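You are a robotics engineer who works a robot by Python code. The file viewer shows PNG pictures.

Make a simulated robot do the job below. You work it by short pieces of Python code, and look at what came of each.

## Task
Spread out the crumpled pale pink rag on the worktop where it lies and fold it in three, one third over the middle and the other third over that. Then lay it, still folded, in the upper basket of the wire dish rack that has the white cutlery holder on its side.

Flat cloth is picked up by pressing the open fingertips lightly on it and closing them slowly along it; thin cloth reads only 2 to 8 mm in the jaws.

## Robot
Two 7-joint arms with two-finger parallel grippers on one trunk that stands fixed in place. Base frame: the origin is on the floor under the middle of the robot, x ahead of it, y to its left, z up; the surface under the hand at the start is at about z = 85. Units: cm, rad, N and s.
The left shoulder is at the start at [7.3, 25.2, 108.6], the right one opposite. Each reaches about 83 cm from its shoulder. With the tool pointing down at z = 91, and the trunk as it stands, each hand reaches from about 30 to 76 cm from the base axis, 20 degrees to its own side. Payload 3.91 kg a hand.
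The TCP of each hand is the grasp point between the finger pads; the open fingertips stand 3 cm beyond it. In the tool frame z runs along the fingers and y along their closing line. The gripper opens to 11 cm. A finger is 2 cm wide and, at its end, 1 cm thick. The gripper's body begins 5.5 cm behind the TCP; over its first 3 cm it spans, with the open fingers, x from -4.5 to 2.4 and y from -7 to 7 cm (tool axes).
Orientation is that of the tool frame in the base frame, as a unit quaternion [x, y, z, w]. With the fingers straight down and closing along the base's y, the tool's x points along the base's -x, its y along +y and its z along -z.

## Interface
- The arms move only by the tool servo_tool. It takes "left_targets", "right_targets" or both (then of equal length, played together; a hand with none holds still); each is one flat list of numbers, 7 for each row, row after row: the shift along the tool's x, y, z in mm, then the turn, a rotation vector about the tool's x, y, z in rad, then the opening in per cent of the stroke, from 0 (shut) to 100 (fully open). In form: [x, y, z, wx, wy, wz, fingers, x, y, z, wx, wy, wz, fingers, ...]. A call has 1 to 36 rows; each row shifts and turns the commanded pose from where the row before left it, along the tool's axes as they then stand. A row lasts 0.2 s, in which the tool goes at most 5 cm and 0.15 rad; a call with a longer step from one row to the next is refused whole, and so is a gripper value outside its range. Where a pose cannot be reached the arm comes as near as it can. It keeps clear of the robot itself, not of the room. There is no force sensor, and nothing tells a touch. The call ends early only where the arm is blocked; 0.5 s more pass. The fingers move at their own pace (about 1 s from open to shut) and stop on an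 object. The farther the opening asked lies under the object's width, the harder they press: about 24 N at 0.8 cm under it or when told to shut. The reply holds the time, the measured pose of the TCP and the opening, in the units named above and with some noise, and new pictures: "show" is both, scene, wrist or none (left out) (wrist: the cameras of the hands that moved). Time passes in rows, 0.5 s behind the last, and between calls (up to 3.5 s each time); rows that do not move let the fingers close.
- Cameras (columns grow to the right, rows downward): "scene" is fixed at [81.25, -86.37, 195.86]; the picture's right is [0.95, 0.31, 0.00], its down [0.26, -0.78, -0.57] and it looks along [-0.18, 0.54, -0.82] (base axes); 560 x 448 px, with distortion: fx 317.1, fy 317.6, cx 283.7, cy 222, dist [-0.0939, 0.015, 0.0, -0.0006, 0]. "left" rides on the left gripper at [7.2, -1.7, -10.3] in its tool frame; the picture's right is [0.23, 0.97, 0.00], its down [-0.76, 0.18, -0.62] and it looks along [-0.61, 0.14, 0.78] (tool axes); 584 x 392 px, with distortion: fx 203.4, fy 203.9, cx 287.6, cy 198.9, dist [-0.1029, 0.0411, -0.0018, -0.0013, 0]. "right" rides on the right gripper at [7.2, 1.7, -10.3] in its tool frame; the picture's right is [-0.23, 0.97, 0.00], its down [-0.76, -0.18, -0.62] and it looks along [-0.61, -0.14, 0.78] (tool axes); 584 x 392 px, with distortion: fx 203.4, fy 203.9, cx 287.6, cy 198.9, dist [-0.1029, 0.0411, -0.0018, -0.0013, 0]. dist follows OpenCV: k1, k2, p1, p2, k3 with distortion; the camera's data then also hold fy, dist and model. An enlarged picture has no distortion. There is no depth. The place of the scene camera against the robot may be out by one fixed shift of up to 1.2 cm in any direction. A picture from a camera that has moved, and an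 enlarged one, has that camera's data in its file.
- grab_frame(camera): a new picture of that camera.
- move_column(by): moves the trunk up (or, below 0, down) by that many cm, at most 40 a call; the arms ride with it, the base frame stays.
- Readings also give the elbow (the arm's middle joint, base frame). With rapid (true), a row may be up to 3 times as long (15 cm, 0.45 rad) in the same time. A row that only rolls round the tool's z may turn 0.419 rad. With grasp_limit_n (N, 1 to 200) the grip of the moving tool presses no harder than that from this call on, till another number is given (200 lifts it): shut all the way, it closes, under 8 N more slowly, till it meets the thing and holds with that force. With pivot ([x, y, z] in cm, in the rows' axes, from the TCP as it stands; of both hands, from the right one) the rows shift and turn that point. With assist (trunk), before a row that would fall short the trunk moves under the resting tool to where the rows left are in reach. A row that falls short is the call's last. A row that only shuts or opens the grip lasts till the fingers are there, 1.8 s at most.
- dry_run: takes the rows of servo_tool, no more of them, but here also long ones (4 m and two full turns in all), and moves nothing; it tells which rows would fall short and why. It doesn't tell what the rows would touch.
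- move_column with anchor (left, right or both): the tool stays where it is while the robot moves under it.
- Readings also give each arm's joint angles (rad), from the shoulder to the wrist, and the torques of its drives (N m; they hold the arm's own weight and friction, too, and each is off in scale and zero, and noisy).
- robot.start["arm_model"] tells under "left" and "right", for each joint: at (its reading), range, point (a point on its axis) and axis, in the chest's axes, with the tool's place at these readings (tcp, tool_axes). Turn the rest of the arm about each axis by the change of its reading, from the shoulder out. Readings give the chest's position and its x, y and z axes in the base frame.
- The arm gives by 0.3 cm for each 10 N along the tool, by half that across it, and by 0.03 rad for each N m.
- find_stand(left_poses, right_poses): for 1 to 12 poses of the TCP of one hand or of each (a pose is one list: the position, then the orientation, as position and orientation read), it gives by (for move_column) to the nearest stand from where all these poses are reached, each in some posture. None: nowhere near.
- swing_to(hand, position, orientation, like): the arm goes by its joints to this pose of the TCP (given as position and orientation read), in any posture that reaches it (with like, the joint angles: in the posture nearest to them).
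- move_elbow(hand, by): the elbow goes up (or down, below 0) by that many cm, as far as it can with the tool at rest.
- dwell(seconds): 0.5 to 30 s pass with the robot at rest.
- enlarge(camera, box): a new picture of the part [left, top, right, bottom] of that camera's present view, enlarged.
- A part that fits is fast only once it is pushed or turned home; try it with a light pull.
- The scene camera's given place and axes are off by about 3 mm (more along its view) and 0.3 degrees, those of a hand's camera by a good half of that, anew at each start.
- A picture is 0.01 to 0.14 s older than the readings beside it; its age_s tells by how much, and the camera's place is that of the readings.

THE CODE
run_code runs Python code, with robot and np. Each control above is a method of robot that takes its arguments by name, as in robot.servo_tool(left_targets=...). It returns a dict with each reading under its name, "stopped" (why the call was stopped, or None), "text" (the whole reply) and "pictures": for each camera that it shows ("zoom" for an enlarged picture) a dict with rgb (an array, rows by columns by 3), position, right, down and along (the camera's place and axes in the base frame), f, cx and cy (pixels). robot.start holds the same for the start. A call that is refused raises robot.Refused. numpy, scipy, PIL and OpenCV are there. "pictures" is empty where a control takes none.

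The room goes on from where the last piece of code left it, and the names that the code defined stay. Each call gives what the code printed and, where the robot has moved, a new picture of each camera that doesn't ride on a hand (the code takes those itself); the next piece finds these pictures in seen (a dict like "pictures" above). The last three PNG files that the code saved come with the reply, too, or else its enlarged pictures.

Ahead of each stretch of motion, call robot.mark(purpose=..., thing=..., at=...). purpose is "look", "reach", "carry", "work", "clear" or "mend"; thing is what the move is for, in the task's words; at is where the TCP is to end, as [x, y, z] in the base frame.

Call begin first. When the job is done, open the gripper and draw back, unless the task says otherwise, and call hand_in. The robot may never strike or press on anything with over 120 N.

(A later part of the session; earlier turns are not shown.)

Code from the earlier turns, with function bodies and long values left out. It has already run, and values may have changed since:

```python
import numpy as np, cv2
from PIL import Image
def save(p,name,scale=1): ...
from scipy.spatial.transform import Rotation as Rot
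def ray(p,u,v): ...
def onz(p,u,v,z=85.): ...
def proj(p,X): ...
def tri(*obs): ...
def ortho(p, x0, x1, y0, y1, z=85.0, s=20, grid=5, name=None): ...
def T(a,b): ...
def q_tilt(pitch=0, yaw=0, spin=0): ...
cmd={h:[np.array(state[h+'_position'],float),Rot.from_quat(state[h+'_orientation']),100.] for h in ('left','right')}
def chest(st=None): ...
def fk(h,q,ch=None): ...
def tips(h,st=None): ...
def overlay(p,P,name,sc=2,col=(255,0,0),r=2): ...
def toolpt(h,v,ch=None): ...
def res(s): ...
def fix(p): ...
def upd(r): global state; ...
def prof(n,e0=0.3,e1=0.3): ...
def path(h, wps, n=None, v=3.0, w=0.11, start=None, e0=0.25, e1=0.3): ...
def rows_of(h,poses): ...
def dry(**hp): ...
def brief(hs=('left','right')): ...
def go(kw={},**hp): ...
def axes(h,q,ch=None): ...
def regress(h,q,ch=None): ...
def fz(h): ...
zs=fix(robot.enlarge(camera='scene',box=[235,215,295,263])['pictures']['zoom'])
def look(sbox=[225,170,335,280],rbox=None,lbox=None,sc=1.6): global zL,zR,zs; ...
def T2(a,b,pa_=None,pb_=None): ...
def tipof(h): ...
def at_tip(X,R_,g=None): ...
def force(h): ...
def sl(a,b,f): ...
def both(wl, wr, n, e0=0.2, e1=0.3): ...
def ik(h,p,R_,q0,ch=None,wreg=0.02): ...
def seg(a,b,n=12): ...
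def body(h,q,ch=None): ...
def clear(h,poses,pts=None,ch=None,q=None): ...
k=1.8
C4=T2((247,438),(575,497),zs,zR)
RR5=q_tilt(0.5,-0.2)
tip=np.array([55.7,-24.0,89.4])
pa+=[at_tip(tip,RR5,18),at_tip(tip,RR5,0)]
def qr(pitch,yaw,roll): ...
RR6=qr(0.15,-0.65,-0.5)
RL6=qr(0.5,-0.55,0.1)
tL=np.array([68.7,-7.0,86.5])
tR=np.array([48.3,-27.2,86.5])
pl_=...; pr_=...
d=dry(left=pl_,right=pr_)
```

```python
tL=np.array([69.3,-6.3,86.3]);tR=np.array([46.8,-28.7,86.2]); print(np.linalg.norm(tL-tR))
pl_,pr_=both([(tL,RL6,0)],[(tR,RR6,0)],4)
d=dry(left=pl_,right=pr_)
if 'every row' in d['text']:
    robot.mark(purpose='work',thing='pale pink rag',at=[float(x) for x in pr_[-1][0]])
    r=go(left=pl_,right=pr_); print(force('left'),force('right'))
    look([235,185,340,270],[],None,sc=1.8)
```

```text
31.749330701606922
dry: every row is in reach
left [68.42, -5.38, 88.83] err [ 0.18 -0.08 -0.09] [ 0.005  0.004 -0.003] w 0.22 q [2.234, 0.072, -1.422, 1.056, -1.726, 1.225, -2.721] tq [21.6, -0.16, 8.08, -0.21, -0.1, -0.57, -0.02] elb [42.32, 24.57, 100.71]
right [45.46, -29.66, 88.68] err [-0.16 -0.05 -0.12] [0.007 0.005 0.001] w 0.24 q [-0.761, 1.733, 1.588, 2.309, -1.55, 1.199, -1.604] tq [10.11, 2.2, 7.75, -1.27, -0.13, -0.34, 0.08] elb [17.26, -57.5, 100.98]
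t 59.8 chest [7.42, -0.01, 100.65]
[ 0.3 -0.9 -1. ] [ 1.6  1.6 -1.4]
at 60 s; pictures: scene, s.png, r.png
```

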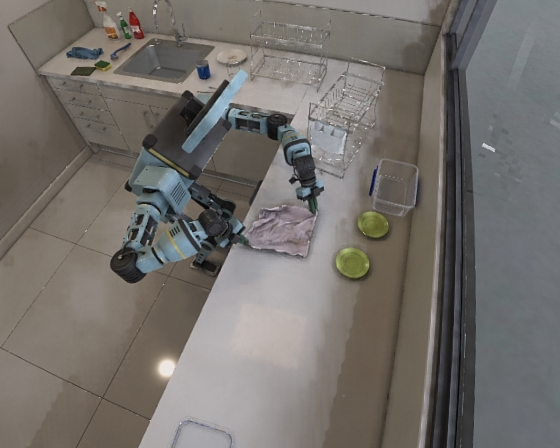

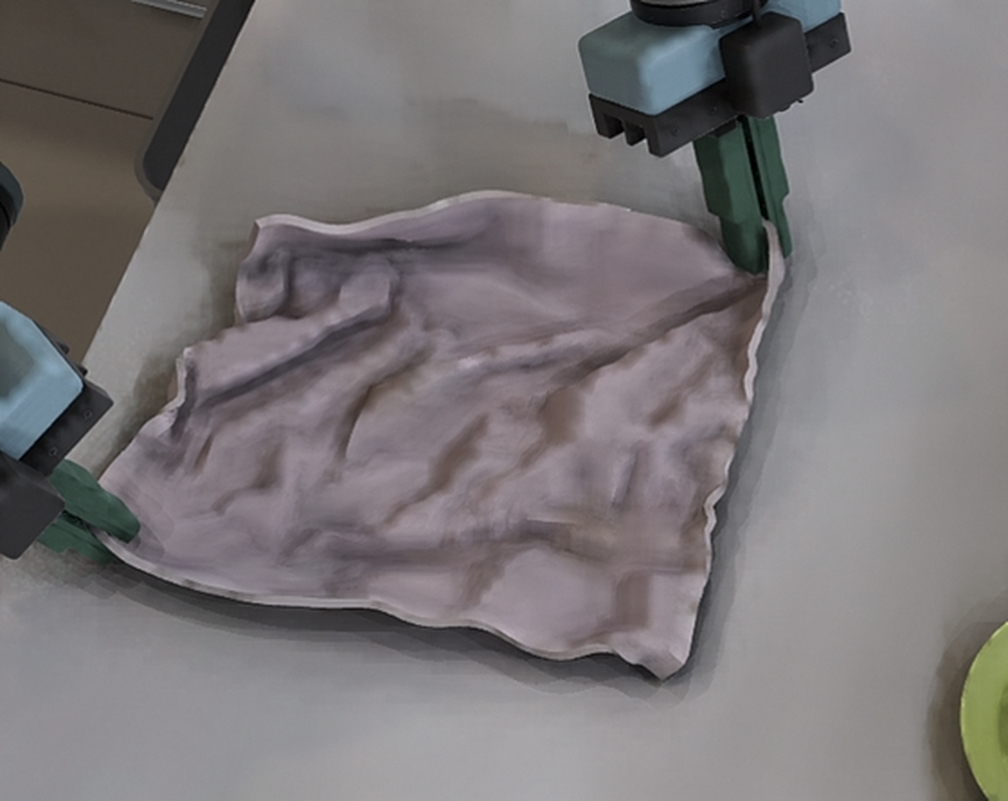

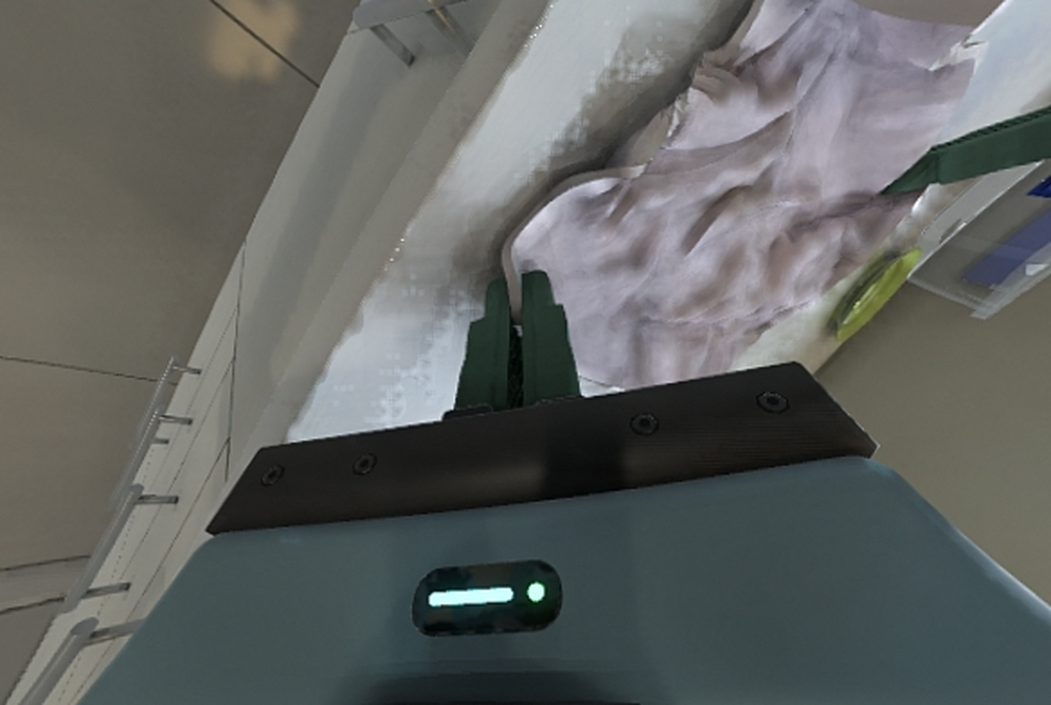

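```python
tL=np.array([69.8,-5.7,86.1]);tR=np.array([46.1,-29.5,86.0]); print(np.linalg.norm(tL-tR))
pl_,pr_=both([(tL,RL6,0)],[(tR,RR6,0)],3)
d=dry(left=pl_,right=pr_)
if 'every row' in d['text']:
    robot.mark(purpose='work',thing='pale pink rag',at=[float(x) for x in pr_[-1][0]])
    r=go(left=pl_,right=pr_); print(force('left'),force('right'))
    look([235,185,340,270],[],None,sc=1.8)
    ortho(zs,38,80,-38,4,z=85.6,s=22,name='o.png')
```

```text
33.58779540249702
dry: every row is in reach
left [68.85, -4.82, 88.66] err [ 0.11 -0.12 -0.06] [ 0.005  0.004 -0.003] w 0.22 q [2.231, 0.079, -1.419, 1.04, -1.723, 1.222, -2.745] tq [21.48, 0.39, 7.3, 0.16, -0.29, -0.61, 0.01] elb [42.26, 24.73, 101.09]
right [44.98, -30.47, 88.39] err [ 0.06 -0.06 -0.21] [0.007 0.005 0.002] w 0.24 q [-0.759, 1.698, 1.583, 2.321, -1.543, 1.196, -1.627] tq [9.91, 1.35, 7.61, -1.35, -0.04, -0.23, -0.03] elb [16.31, -57.85, 100.52]
t 61.1 chest [7.42, -0.01, 100.65]
[-0.4 -0.6  0.1] [ 2.5  2.4 -1.9]
at 62 s; pictures: scene, s.png, r.png, o.png
```

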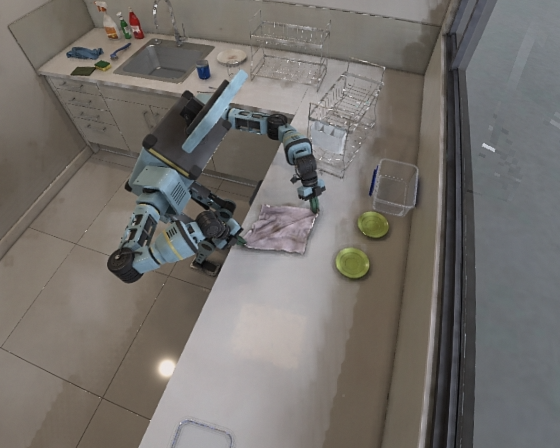

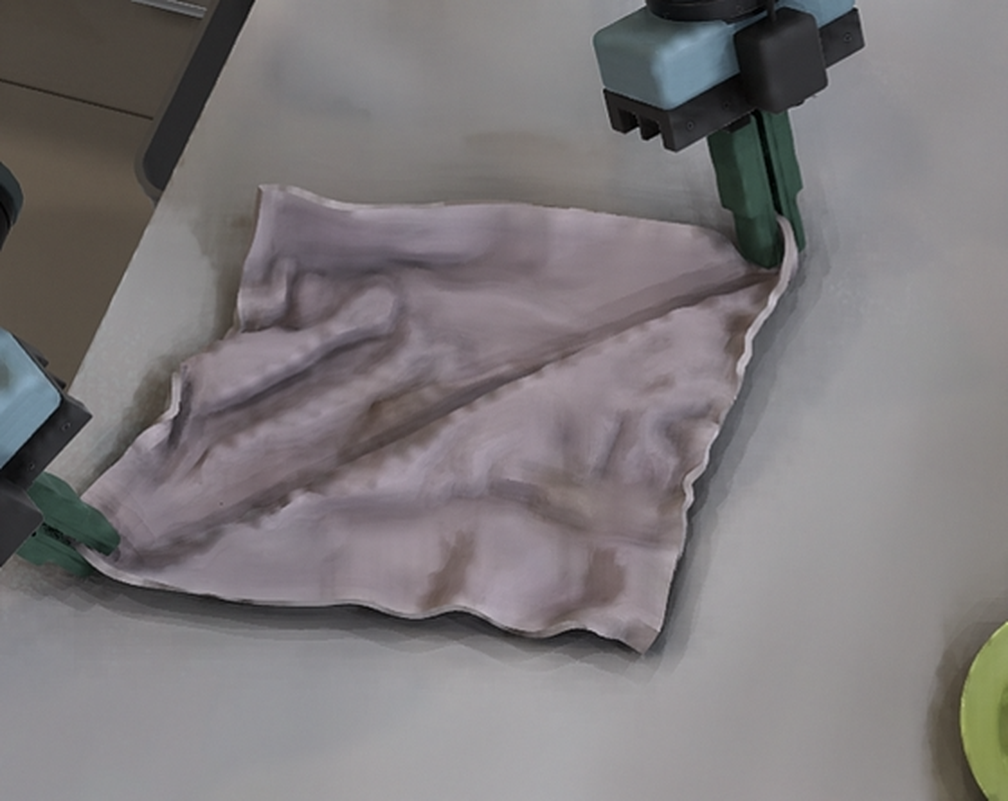

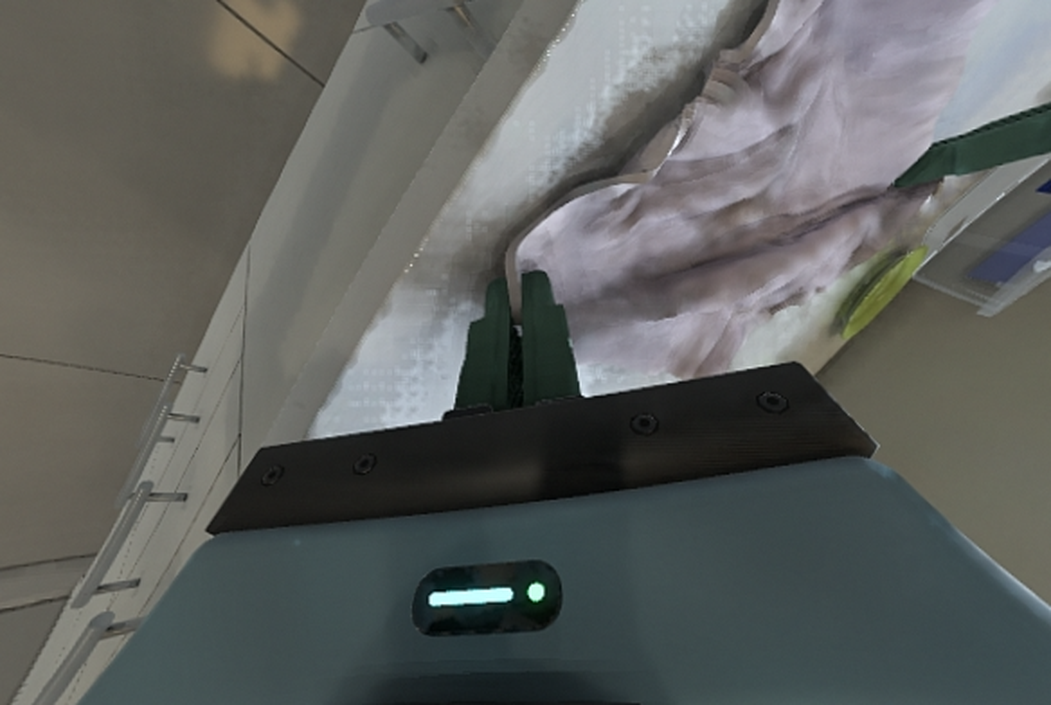

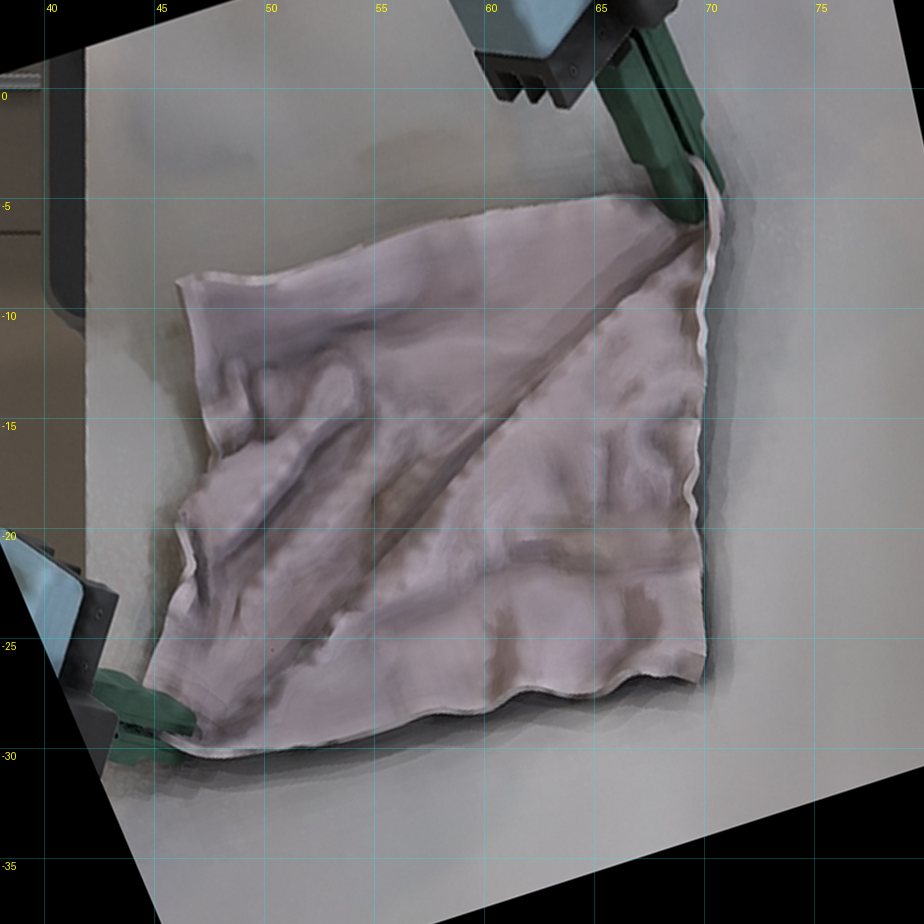

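```python
def lean(yaw,lx=0,ly=0):
    # closing line turned by yaw, fingers leaning toward (lx, ly) in rad
    return Rot.from_rotvec([ly,-lx,0])*q_tilt(0,yaw)
RL7=qr(0.15,0.65,0.45); RR7=lean(-1.95,0.15,0.05)
print(RL7.as_matrix().round(2),RR7.as_matrix().round(2))
tl,tr=tipof('left'),tipof('right')
tl1=tl+RL6.apply([0,-0.3,0]);tr1=tr+RR6.apply([0,0.8,0])
rel_l=[at_tip((tl+tl1)/2,RL6,9),at_tip(tl1,RL6,16),at_tip(tl1,RL6,16)];rel_r=[at_tip((tr+tr1)/2,RR6,9),at_tip(tr1,RR6,16),at_tip(tr1,RR6,16)]
sv={h:list(cmd[h]) for h in cmd}
cmd['left']=list(rel_l[-1]);cmd['right']=list(rel_r[-1])
a,b=both([(tl1-RL6.apply([0,0,5]),RL6,18),([45.0,-8.0,95.5],RL7,40)],[(tr1-RR6.apply([0,0,5]),RR6,18),([68.5,-28,94],RR7,40)],18)
cmd.update(sv)
pl_,pr_=rel_l+a,rel_r+b
d=dry(left=pl_,right=pr_); print(clear('left',pl_))
if 'every row' in d['text']:
    robot.mark(purpose='reach',thing='pale pink rag',at=[float(x) for x in pl_[-1][0]])
    r=go(left=pl_,right=pr_)
    look([235,185,340,270],[170,30,430,220],[170,30,430,220],sc=1.8)
```

```text
[[-0.79 -0.49  0.37]
 [-0.6   0.76 -0.26]
 [-0.15 -0.43 -0.89]] [[ 0.36  0.92  0.15]
 [ 0.93 -0.37  0.05]
 [ 0.1   0.12 -0.99]]
dry: right hand would fall short: row 21 (row 21: joint 2 at its end (1 is at the shoulder); short by 0.6 cm and 0.017 rad; another posture of the arm reaches the last pose; with assist the robot looks for a place from which the rows are in reach)
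([(0.0, 2.7), (0.0, 2.8), (0.0, 2.8), (0.0, 2.7), (0.0, 2.5), (0.0, 2.4), (0.0, 2.9), (0.0, 3.5), (0.0, 4.3), (0.0, 5.1), (0.0, 6.0), (0.0, 6.8), (0.0, 7.6), (0.0, 8.4), (0.0, 9.2), (0.0, 9.9), (0.0, 10.5), (0.0, 10.9), (0.0, 11.1), (0.0, 11.2), (0.0, 11.2)], array([ 2.43,  0.16, -1.3 ,  1.91, -1.68,  1.58, -0.76]))
at 62 s; pictures: scene
```

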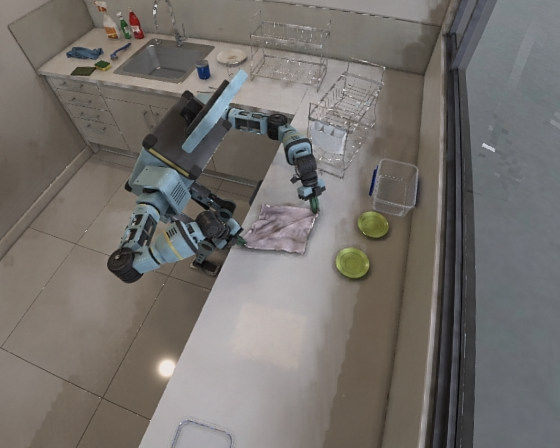

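```python
def test(h,wps,n=None):
    pa=path(h,[at_tip(*w) for w in wps],n=n or 24,e0=0,e1=0)
    t=robot.dry_run(**{h+'_targets':rows_of(h,pa)})['text']
    return 'ok' if 'every row' in t else t[t.find('row'):][:130]
for X in ([70,-29,85.4],[72,-30,85.6]):
  for lx,ly in [(0.15,0.05),(0.25,0),(0.25,0.15),(0.35,0),(0.35,0.15),(0.2,-0.15),(0.45,0.1)]:
    R_=lean(-1.8,lx,ly)
    print(X,lx,ly,test('right',[([55,-29,94],sl(RR6,R_,.5),30),([67,-29,93],R_,30),(X,R_,30)]))
for X in ([69.5,-6,85.4],):
  for lx,ly in [(0.15,-0.3),(0.15,-0.45),(0.25,-0.25),(0.25,-0.4),(0.35,-0.2),(0.35,-0.35),(0.45,-0.2)]:
    R_=lean(1.57,lx,ly); p_=at_tip(X,R_)[0]
    q,e=ik('left',p_,R_,[2.3,0.1,-1.4,1.0,-1.7,1.2,-0.5])
    print(lx,ly,round(e,2),q.round(2),clear('left',[(p_,R_,0)],q=q)[0],fk('left',q)[2][[3,5]].round(1).tolist())
```

```text
[70, -29, 85.4] 0.15 0.05 ok
[70, -29, 85.4] 0.25 0 ok
[70, -29, 85.4] 0.25 0.15 ok
[70, -29, 85.4] 0.35 0 ok
[70, -29, 85.4] 0.35 0.15 ok
[70, -29, 85.4] 0.2 -0.15 row 21, 22 (row 21: joint 2 at its end (1 is at the shoulder); short by 0.7 cm and 0.0 rad; another posture of the arm reaches the
[70, -29, 85.4] 0.45 0.1 ok
[72, -30, 85.6] 0.15 0.05 row 22, 23, 24 (row 22: joint 2 at its end (1 is at the shoulder); short by 1.9 cm and 0.0 rad; another posture of the arm reaches
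[72, -30, 85.6] 0.25 0 ok
[72, -30, 85.6] 0.25 0.15 ok
[72, -30, 85.6] 0.35 0 ok
[72, -30, 85.6] 0.35 0.15 ok
[72, -30, 85.6] 0.2 -0.15 row 20, 21, 22, 24 (row 20: joint 2 at its end (1 is at the shoulder); short by 0.5 cm and 0.0 rad; another posture of the arm rea
[72, -30, 85.6] 0.45 0.1 ok
0.15 -0.3 0.01 [ 2.25 -0.11 -1.37  0.63 -1.57  1.41 -0.83] [(0.0, 3.7)] [[41.7, 18.7, 101.8], [66.2, 0.5, 106.2]]
0.15 -0.45 0.0 [ 2.2   0.   -1.32  0.78 -1.53  1.32 -0.82] [(0.0, 1.0)] [[42.3, 22.4, 100.2], [66.3, 3.5, 105.0]]
0.25 -0.25 0.0 [ 2.26 -0.05 -1.44  0.81 -1.64  1.35 -0.71] [(0.0, 4.1)] [[42.0, 20.6, 102.0], [64.1, -0.6, 106.0]]
0.25 -0.4 0.0 [ 2.21  0.05 -1.39  0.93 -1.6   1.26 -0.7 ] [(0.0, 1.7)] [[42.4, 23.9, 100.5], [64.2, 2.5, 105.0]]
0.35 -0.2 0.0 [ 2.28 -0.02 -1.5   0.95 -1.72  1.31 -0.59] [(0.0, 5.0)] [[42.1, 21.7, 102.4], [62.0, -1.7, 105.6]]
0.35 -0.35 0.0 [ 2.23  0.08 -1.45  1.05 -1.7   1.21 -0.59] [(0.0, 2.8)] [[42.4, 24.9, 101.0], [62.1, 1.4, 104.8]]
0.45 -0.2 0.0 [ 2.29  0.04 -1.54  1.09 -1.81  1.25 -0.48] [(0.0, 5.2)] [[42.3, 23.4, 102.4], [60.0, -1.8, 104.8]]
at 62 s; pictures: scene
```

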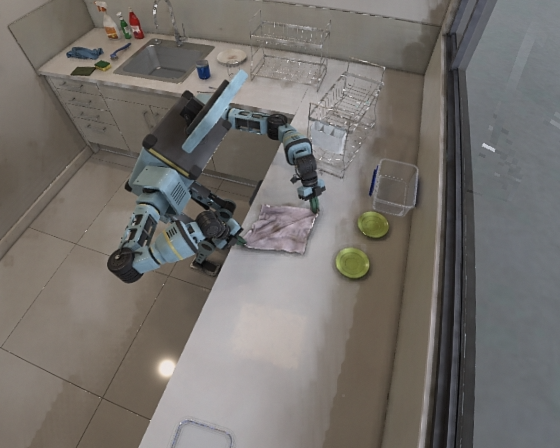

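```python
RR7=lean(-1.95,0.22,0.1)
cmd['left']=list(rel_l[-1]);cmd['right']=list(rel_r[-1])
a,b=both([(tl1-RL6.apply([0,0,5])+[0,-1,0],RL6,18),([45.0,-8.0,95.5],RL7,40)],[(tr1-RR6.apply([0,0,5]),RR6,18),([68.0,-28.5,93.5],RR7,40)],18)
cmd.update({h:list(sv[h]) for h in sv})
pl_,pr_=rel_l+a,rel_r+b
d=dry(left=pl_,right=pr_)
if 'every row' in d['text']:
    robot.mark(purpose='reach',thing='pale pink rag',at=[float(x) for x in pl_[-1][0]])
    r=go(left=pl_,right=pr_)
    look([235,185,340,270],[170,30,430,220],[170,30,430,220],sc=1.8)
```

```text
dry: every row is in reach
left [43.95, -7.23, 98.19] err [ 0.06 -0.02  0.02] [-0.004  0.001 -0.002] w 4.33 q [2.449, 0.161, -1.312, 1.897, -1.67, 1.573, -0.768] tq [15.17, 0.05, 8.69, -2.48, -0.33, -0.36, 0.02] elb [41.08, 27.77, 108.26]
right [67.41, -28.96, 96.16] err [ 0.06 -0.16 -0.25] [ 0.006 -0.    -0.002] w 4.31 q [-0.67, 2.487, 1.576, 1.161, -1.459, 1.576, -0.674] tq [21.83, 1.4, 7.7, -0.37, -0.2, -0.37, 0.03] elb [36.11, -43.09, 106.73]
t 66.1 chest [7.34, 0.1, 100.44]
at 66 s; pictures: scene, s.png, r.png, l.png
```

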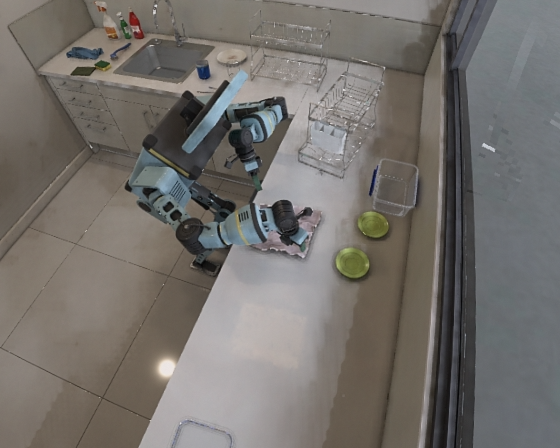

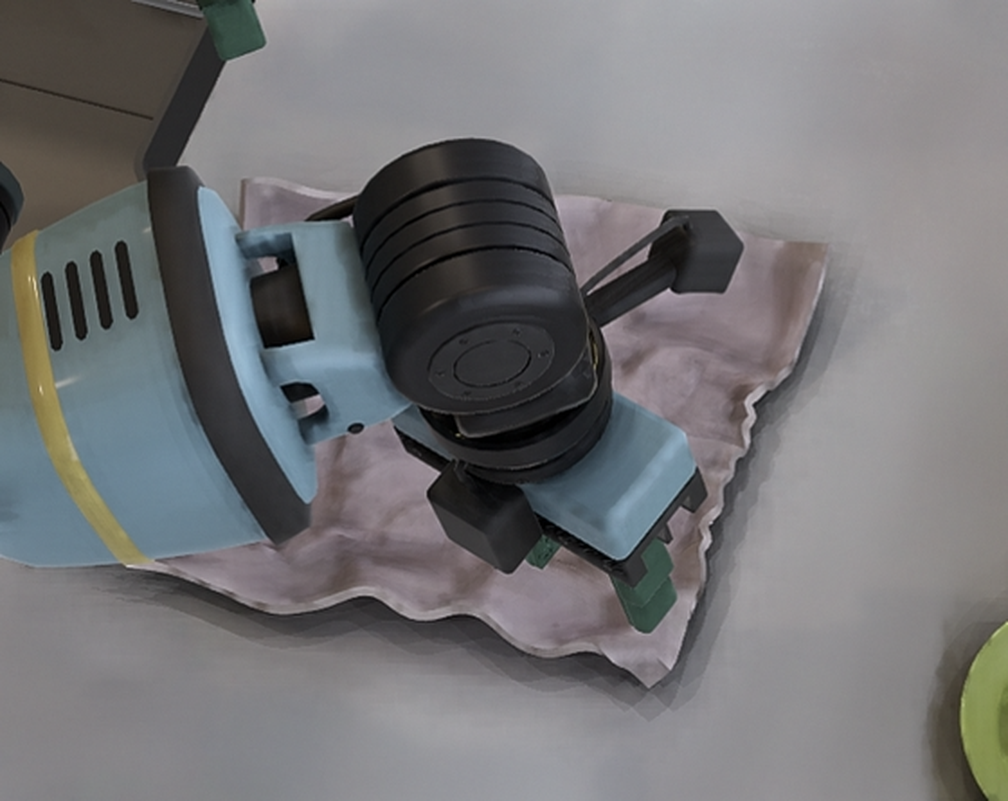

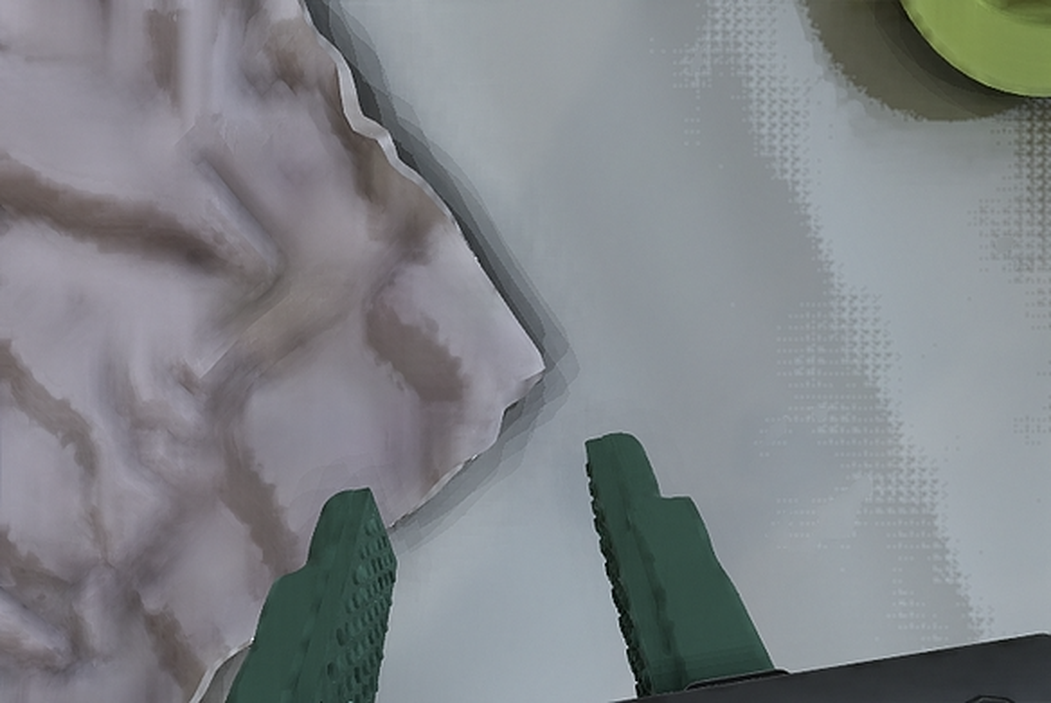

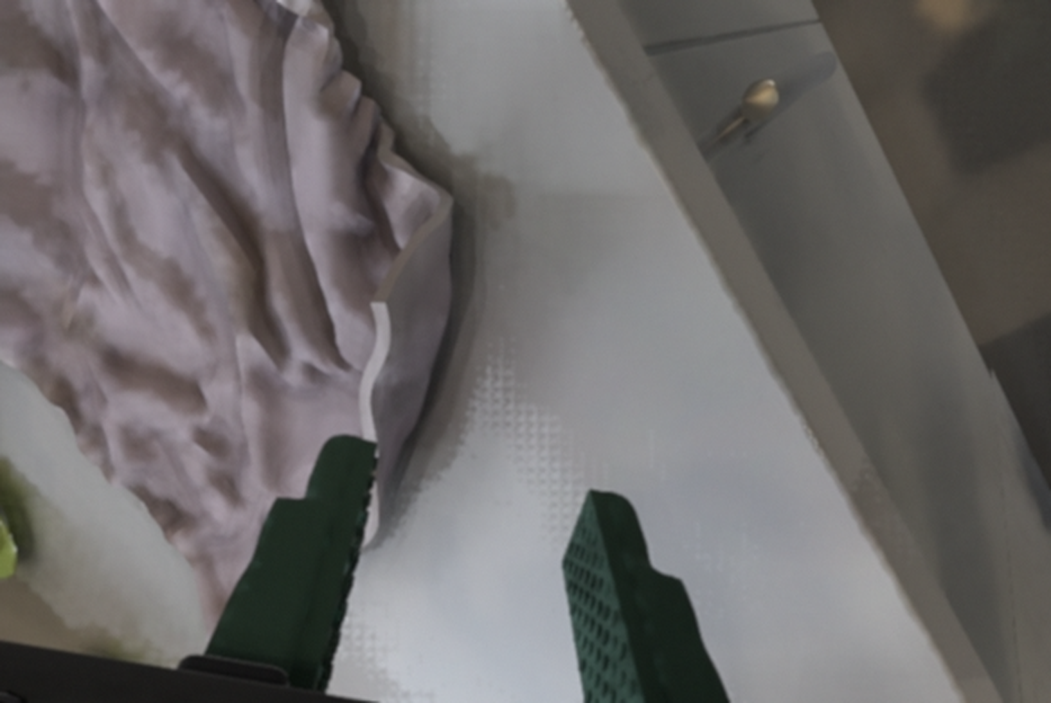

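```python
k=1.8
print('C1',T2((650,688),(545,372),zs,zR),T2((672,668),(545,372),zs,zR),T2((650,688),(520,398),zs,zR))
print('C3',T2((243,180),(378,303),zs,zL),T2((275,180),(384,340),zs,zL),T2((315,193),(365,395),zs,zL))
for z in (85.4,86.4): print(z,onz(zL,450/k,200/k,z).round(1),onz(zs,829/k,244/k,z).round(1))
look([280,235,320,265],[255,85,330,150],None,sc=1.8)
```

```text
C1 (array([ 71.  , -28.71,  86.26]), array([0.49, 0.49])) (array([ 71.3 , -28.32,  87.5 ]), array([0.05, 0.05])) (array([ 70.5 , -28.78,  86.14]), array([0.01, 0.01]))
C3 (array([ 47.08, -12.9 ,  91.44]), array([0.05, 0.05])) (array([ 48.18, -12.17,  90.85]), array([0.17, 0.17])) (array([ 50.1, -11.7,  90.4]), array([0.11, 0.11]))
85.4 [ 47.1 -14.6  85.4] [72.  -3.8 85.4]
86.4 [ 46.6 -14.4  86.4] [72.1 -4.6 86.4]
at 66 s; pictures: s.png, r.png
```

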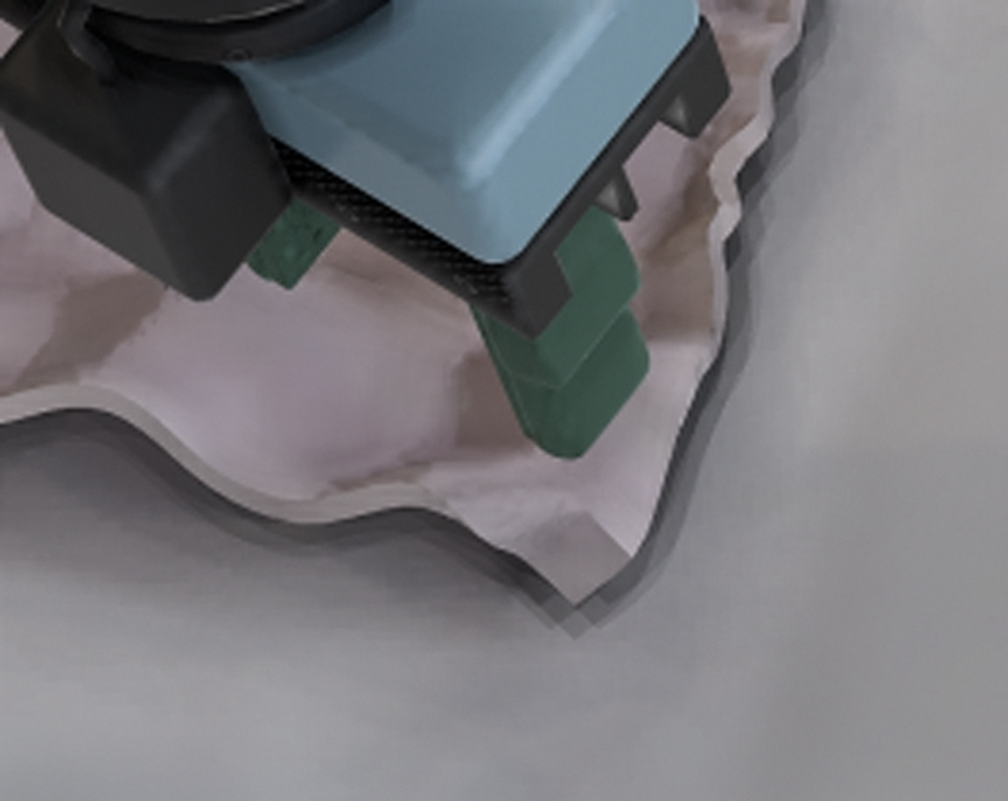

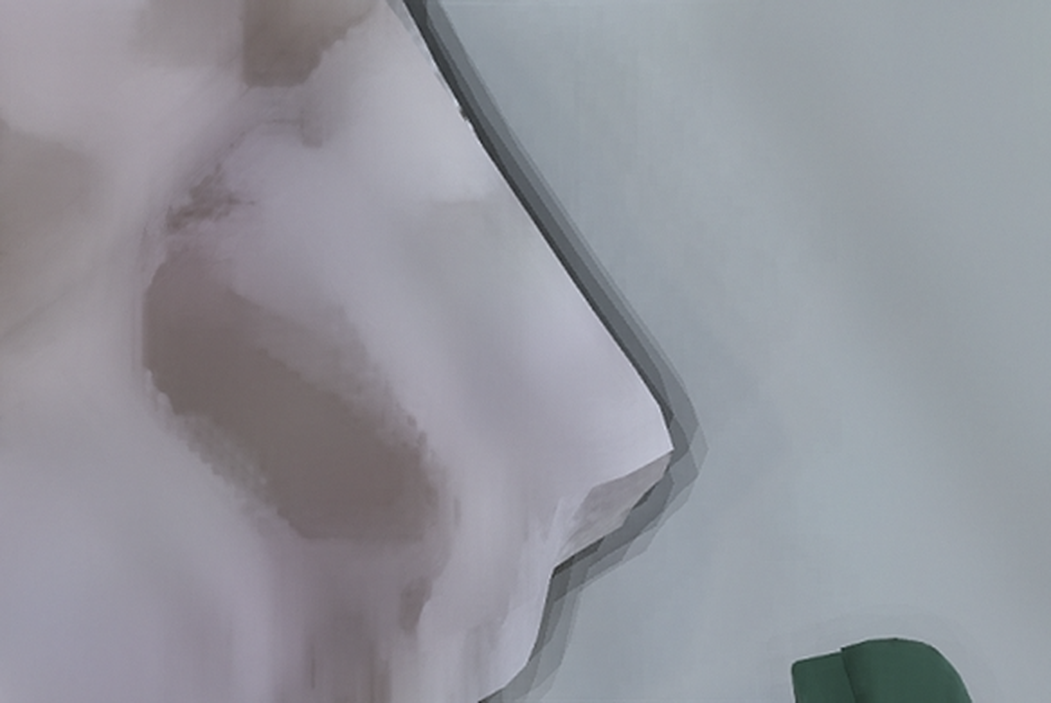

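```python
RR8=lean(-2.2,0.22,0.12); RL8=qr(0.25,0.5,0.38)
print(RL8.as_matrix().round(2))
tl=np.array([48.6,-12.7,89.2]); tr=np.array([70.0,-27.4,86.0])
a,b=both([(tl-RL8.apply([0,0,4]),RL8,38),(tl,RL8,36)],[(tr+[-0.5,-0.3,3.5],RR8,42),(tr,RR8,42)],8,e1=0.4)
for i,g in enumerate((32,24,16,8,0,0)):
    a.append(at_tip(tl,RL8,max(0,g-8))); b.append(at_tip(tr+[0,0,-0.05*min(i+1,5)],RR8,g))
d=dry(left=a,right=b)
if 'every row' in d['text']:
    robot.mark(purpose='reach',thing='pale pink rag',at=[float(x) for x in a[-1][0]])
    r=go(left=a,right=b); print(force('left'),force('right'))
    look([235,185,340,270],[200,70,400,210],[200,70,400,210],sc=1.6)
```

```text
[[-0.85 -0.36  0.38]
 [-0.46  0.86 -0.22]
 [-0.25 -0.36 -0.9 ]]
dry: every row is in reach
left [47.56, -11.99, 91.91] err [0.1  0.06 0.01] [-0.001  0.004  0.   ] w 0.26 q [2.384, 0.016, -1.449, 1.705, -1.789, 1.496, -0.986] tq [16.36, 0.78, 8.67, -1.54, -0.38, -0.27, -0.04] elb [41.8, 22.9, 105.43]
right [69.29, -27.85, 88.48] err [-0.06 -0.09 -0.18] [ 0.004 -0.002  0.   ] w 0.36 q [-0.778, 2.506, 1.529, 1.148, -1.475, 1.424, -0.428] tq [21.83, 0.89, 7.99, -0.54, -0.11, -0.29, -0.03] elb [37.37, -42.45, 103.51]
t 84.2 chest [7.28, 0.17, 100.29]
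[ 0.4  0.1 -0. ] [ 0.5  0.5 -1.7]
at 84 s; pictures: scene, s.png, r.png, l.png
```

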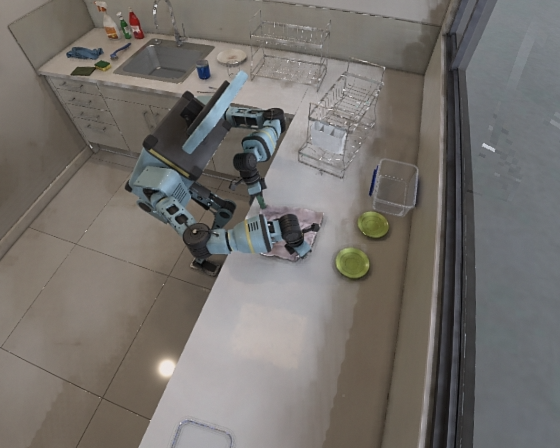

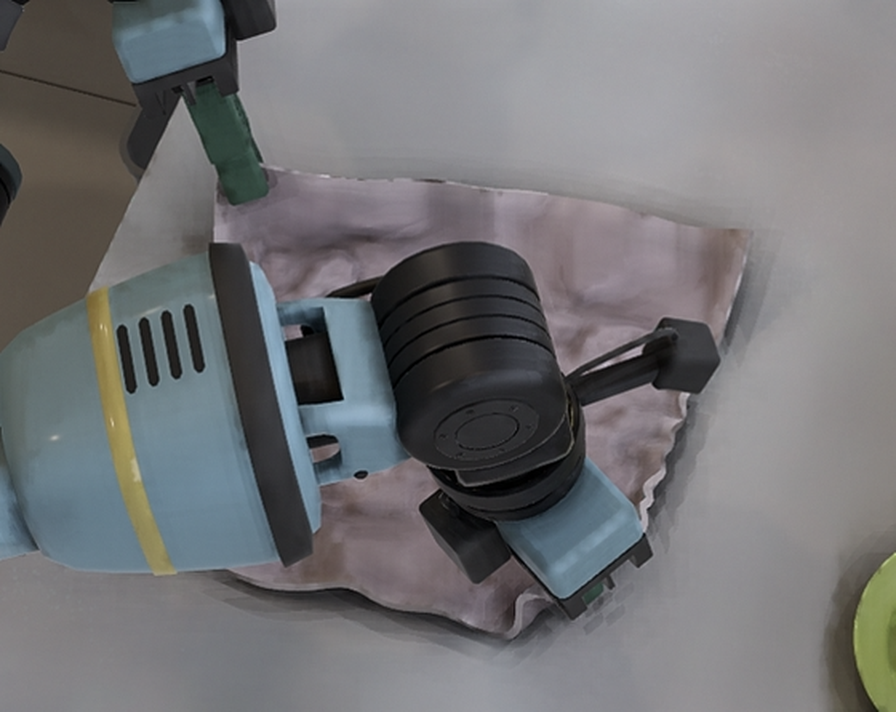

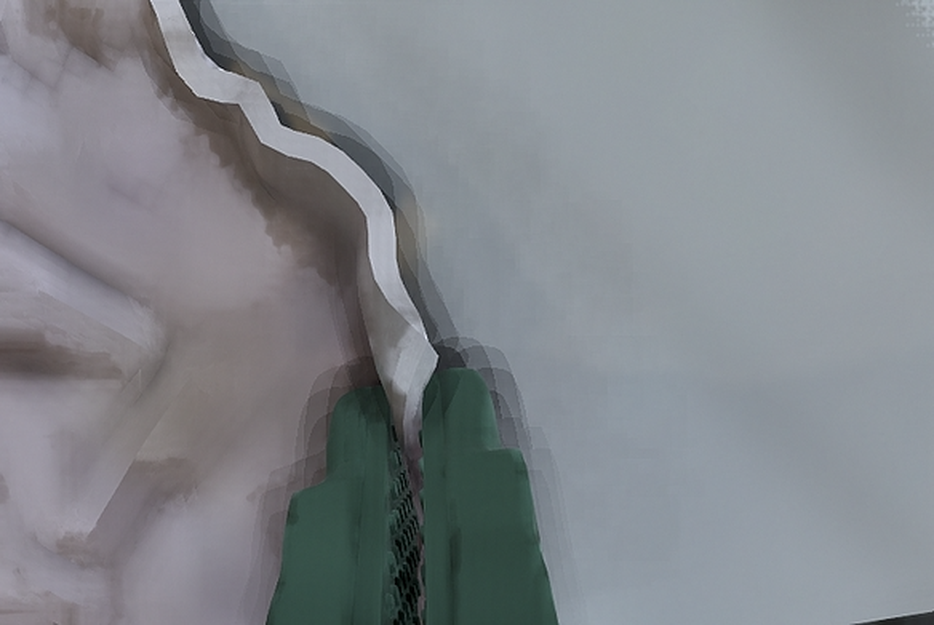

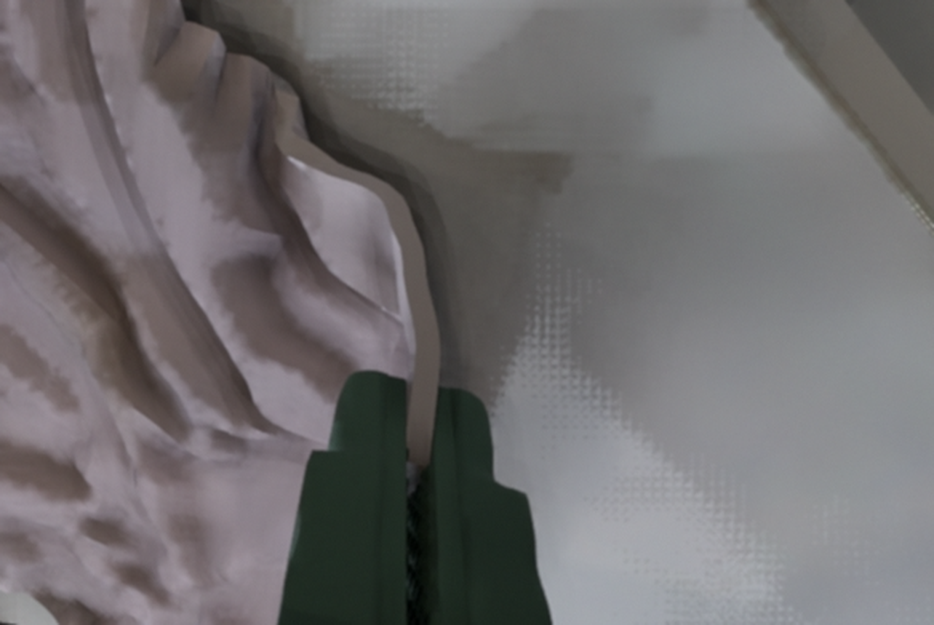

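```python
RL9=qr(0.15,0.7,0.5)
tl2=np.array([46.0,-5.6,86.2]); tr2=np.array([69.3,-28.6,86.0]); print(np.linalg.norm(tl2-tr2))
a,b=both([([47.2,-8.6,88.2],sl(RL8,RL9,.5),0),(tl2,RL9,0)],[([69.7,-27.9,86.1],RR8,0),(tr2,RR8,0)],9,e1=0.45)
d=dry(left=a,right=b)
if 'every row' in d['text']:
    robot.mark(purpose='work',thing='pale pink rag',at=[float(x) for x in a[-1][0]])
    r=go(left=a,right=b); print(force('left'),force('right'))
    look([235,185,340,270],[],[],sc=1.6)
```

```text
32.740342087400364
dry: every row is in reach
left [44.9, -4.68, 88.72] err [ 0.13  0.07 -0.08] [-0.003  0.004  0.004] w 0.26 q [2.292, 0.264, -1.457, 2.072, -1.913, 1.466, -0.658] tq [15.36, -0.48, 8.18, -0.7, -0.23, -0.23, -0.09] elb [41.75, 31.13, 102.4]
right [68.64, -28.98, 88.61] err [-0.01 -0.02 -0.3 ] [ 0.006 -0.001 -0.001] w 0.36 q [-0.791, 2.468, 1.557, 1.182, -1.492, 1.44, -0.429] tq [21.6, 0.47, 7.65, -0.79, -0.34, -0.38, -0.03] elb [36.41, -43.73, 103.29]
t 86.4 chest [7.26, 0.17, 100.33]
[ 1.5 -0.3  0.5] [-0.5  1.2 -1. ]
at 87 s; pictures: scene, s.png, r.png, l.png
```

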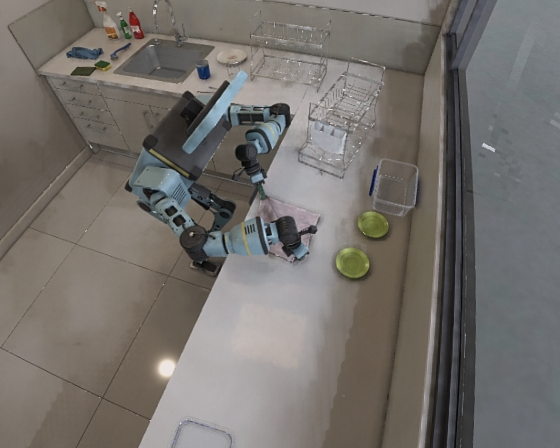

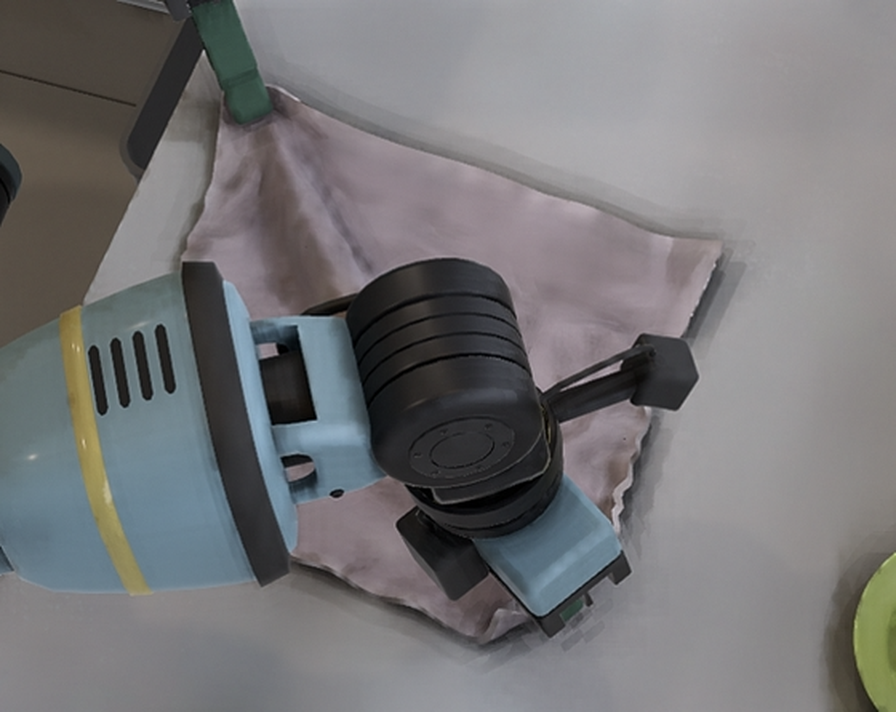

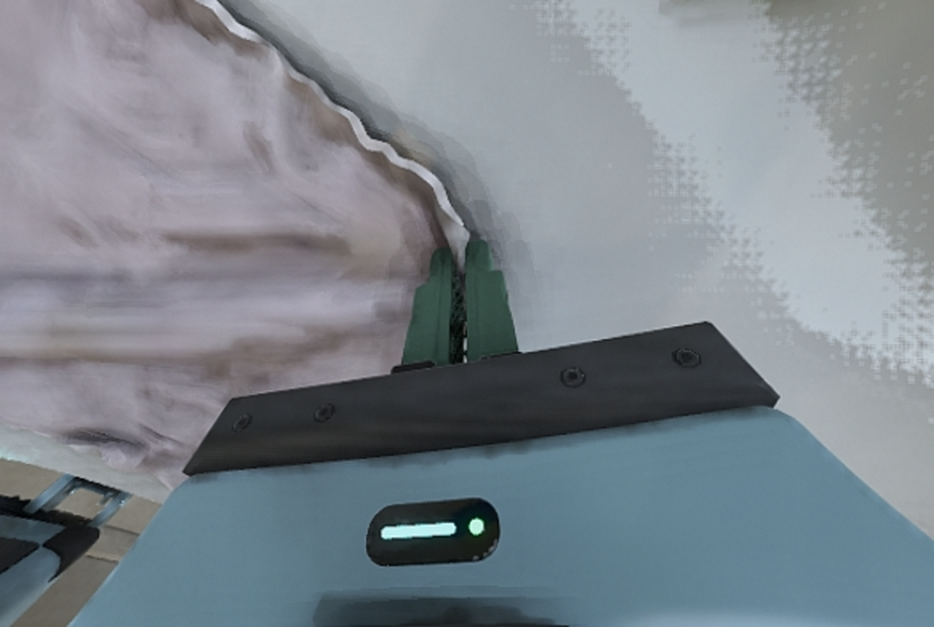

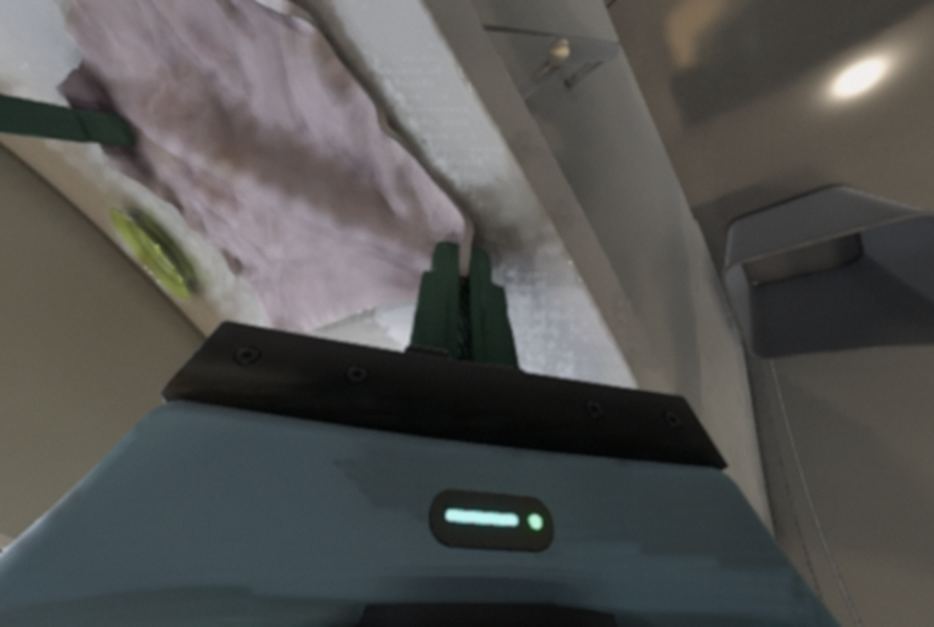

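```python
tl3=np.array([45.4,-5.0,86.1]); tr3=np.array([69.6,-28.95,85.95])
a,b=both([(tl3,RL9,0)],[(tr3,RR8,0)],3)
tl4=tl3+RL9.apply([0,-0.8,0]); tr4=tr3+[0.2,-0.2,0.3]
a+=[at_tip((tl3+tl4)/2,RL9,9),at_tip(tl4,RL9,17),at_tip(tl4+[0,0,0.2],RL9,20)]
b+=[at_tip((tr3+tr4)/2,RR8,10),at_tip(tr4,RR8,20),at_tip(tr4+[0,0,0.2],RR8,26)]
sv={h:list(cmd[h]) for h in cmd}
cmd['left']=list(a[-1]);cmd['right']=list(b[-1])
RLa=qr(0.15,0.85,0.3); RRa=lean(-1.8,0.2,0.12)
a2,b2=both([(tl4-RL9.apply([0,0,4]),RL9,24),([46,-4,97],RLa,35)],[(tr4+[-0.4,-0.2,3.5],RR8,30),([68.5,-29.5,93.5],RRa,40)],7)
cmd.update(sv)
d=dry(left=a+a2,right=b+b2)
if 'every row' in d['text']:
    robot.mark(purpose='work',thing='pale pink rag',at=[float(x) for x in a[2][0]])
    r=go(left=a[:3],right=b[:3]); print(force('left'),force('right'))
    robot.mark(purpose='clear',thing='pale pink rag',at=[float(x) for x in a2[-1][0]])
    r=go(left=a[3:]+a2,right=b[3:]+b2)
    look([235,185,340,270],None,None,sc=1.6)
    zL=robot.grab_frame(camera='left')['pictures']['left'];zR=robot.grab_frame(camera='right')['pictures']['right']
    ims=[ortho(p_,38,78,-37,3,z=85.6,s=14) for p_ in (zs,zL,zR)]
    W=Image.new('RGB',(560*3,560));[W.paste(m,(560*i,0)) for i,m in enumerate(ims)];W.save('o.png')
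    save(zL,'l.png',1.6)
```

```text
dry: every row is in reach
left [44.23, -4.14, 88.61] err [ 0.06  0.01 -0.09] [-0.003  0.004  0.004] w 0.26 q [2.29, 0.279, -1.456, 2.103, -1.915, 1.471, -0.642] tq [15.29, 0.27, 8.27, -0.51, -0.14, 0.02, 0.06] elb [41.61, 31.47, 102.23]
right [68.84, -29.44, 88.64] err [-0.11 -0.13 -0.22] [ 0.006 -0.001 -0.001] w 0.36 q [-0.791, 2.471, 1.555, 1.162, -1.487, 1.442, -0.447] tq [22.02, 0.29, 7.85, -0.83, -0.56, -0.45, 0.01] elb [36.63, -43.5, 103.2]
t 87.6 chest [7.27, 0.17, 100.33]
[ 2.2 -2.  -0.6] [-1.1  1.7 -1.6]
left [45.09, -3.83, 99.78] err [ 0.04 -0.09 -0.05] [0.001 0.008 0.007] w 3.76 q [2.512, 0.168, -1.312, 1.792, -1.527, 1.731, -0.677] tq [15.22, 0.91, 7.98, -2.43, -0.37, -0.28, -0.02] elb [40.19, 27.75, 109.77]
right [67.93, -29.96, 96.31] err [ 0.02 -0.1  -0.11] [ 0.004 -0.    -0.004] w 4.35 q [-0.665, 2.496, 1.578, 1.093, -1.433, 1.592, -0.878] tq [21.76, 2.12, 7.14, -0.7, 0.03, -0.15, -0.07] elb [36.24, -42.61, 107.11]
t 90.1 chest [7.29, 0.18, 100.27]
at 90 s; pictures: scene, s.png, o.png, l.png
```

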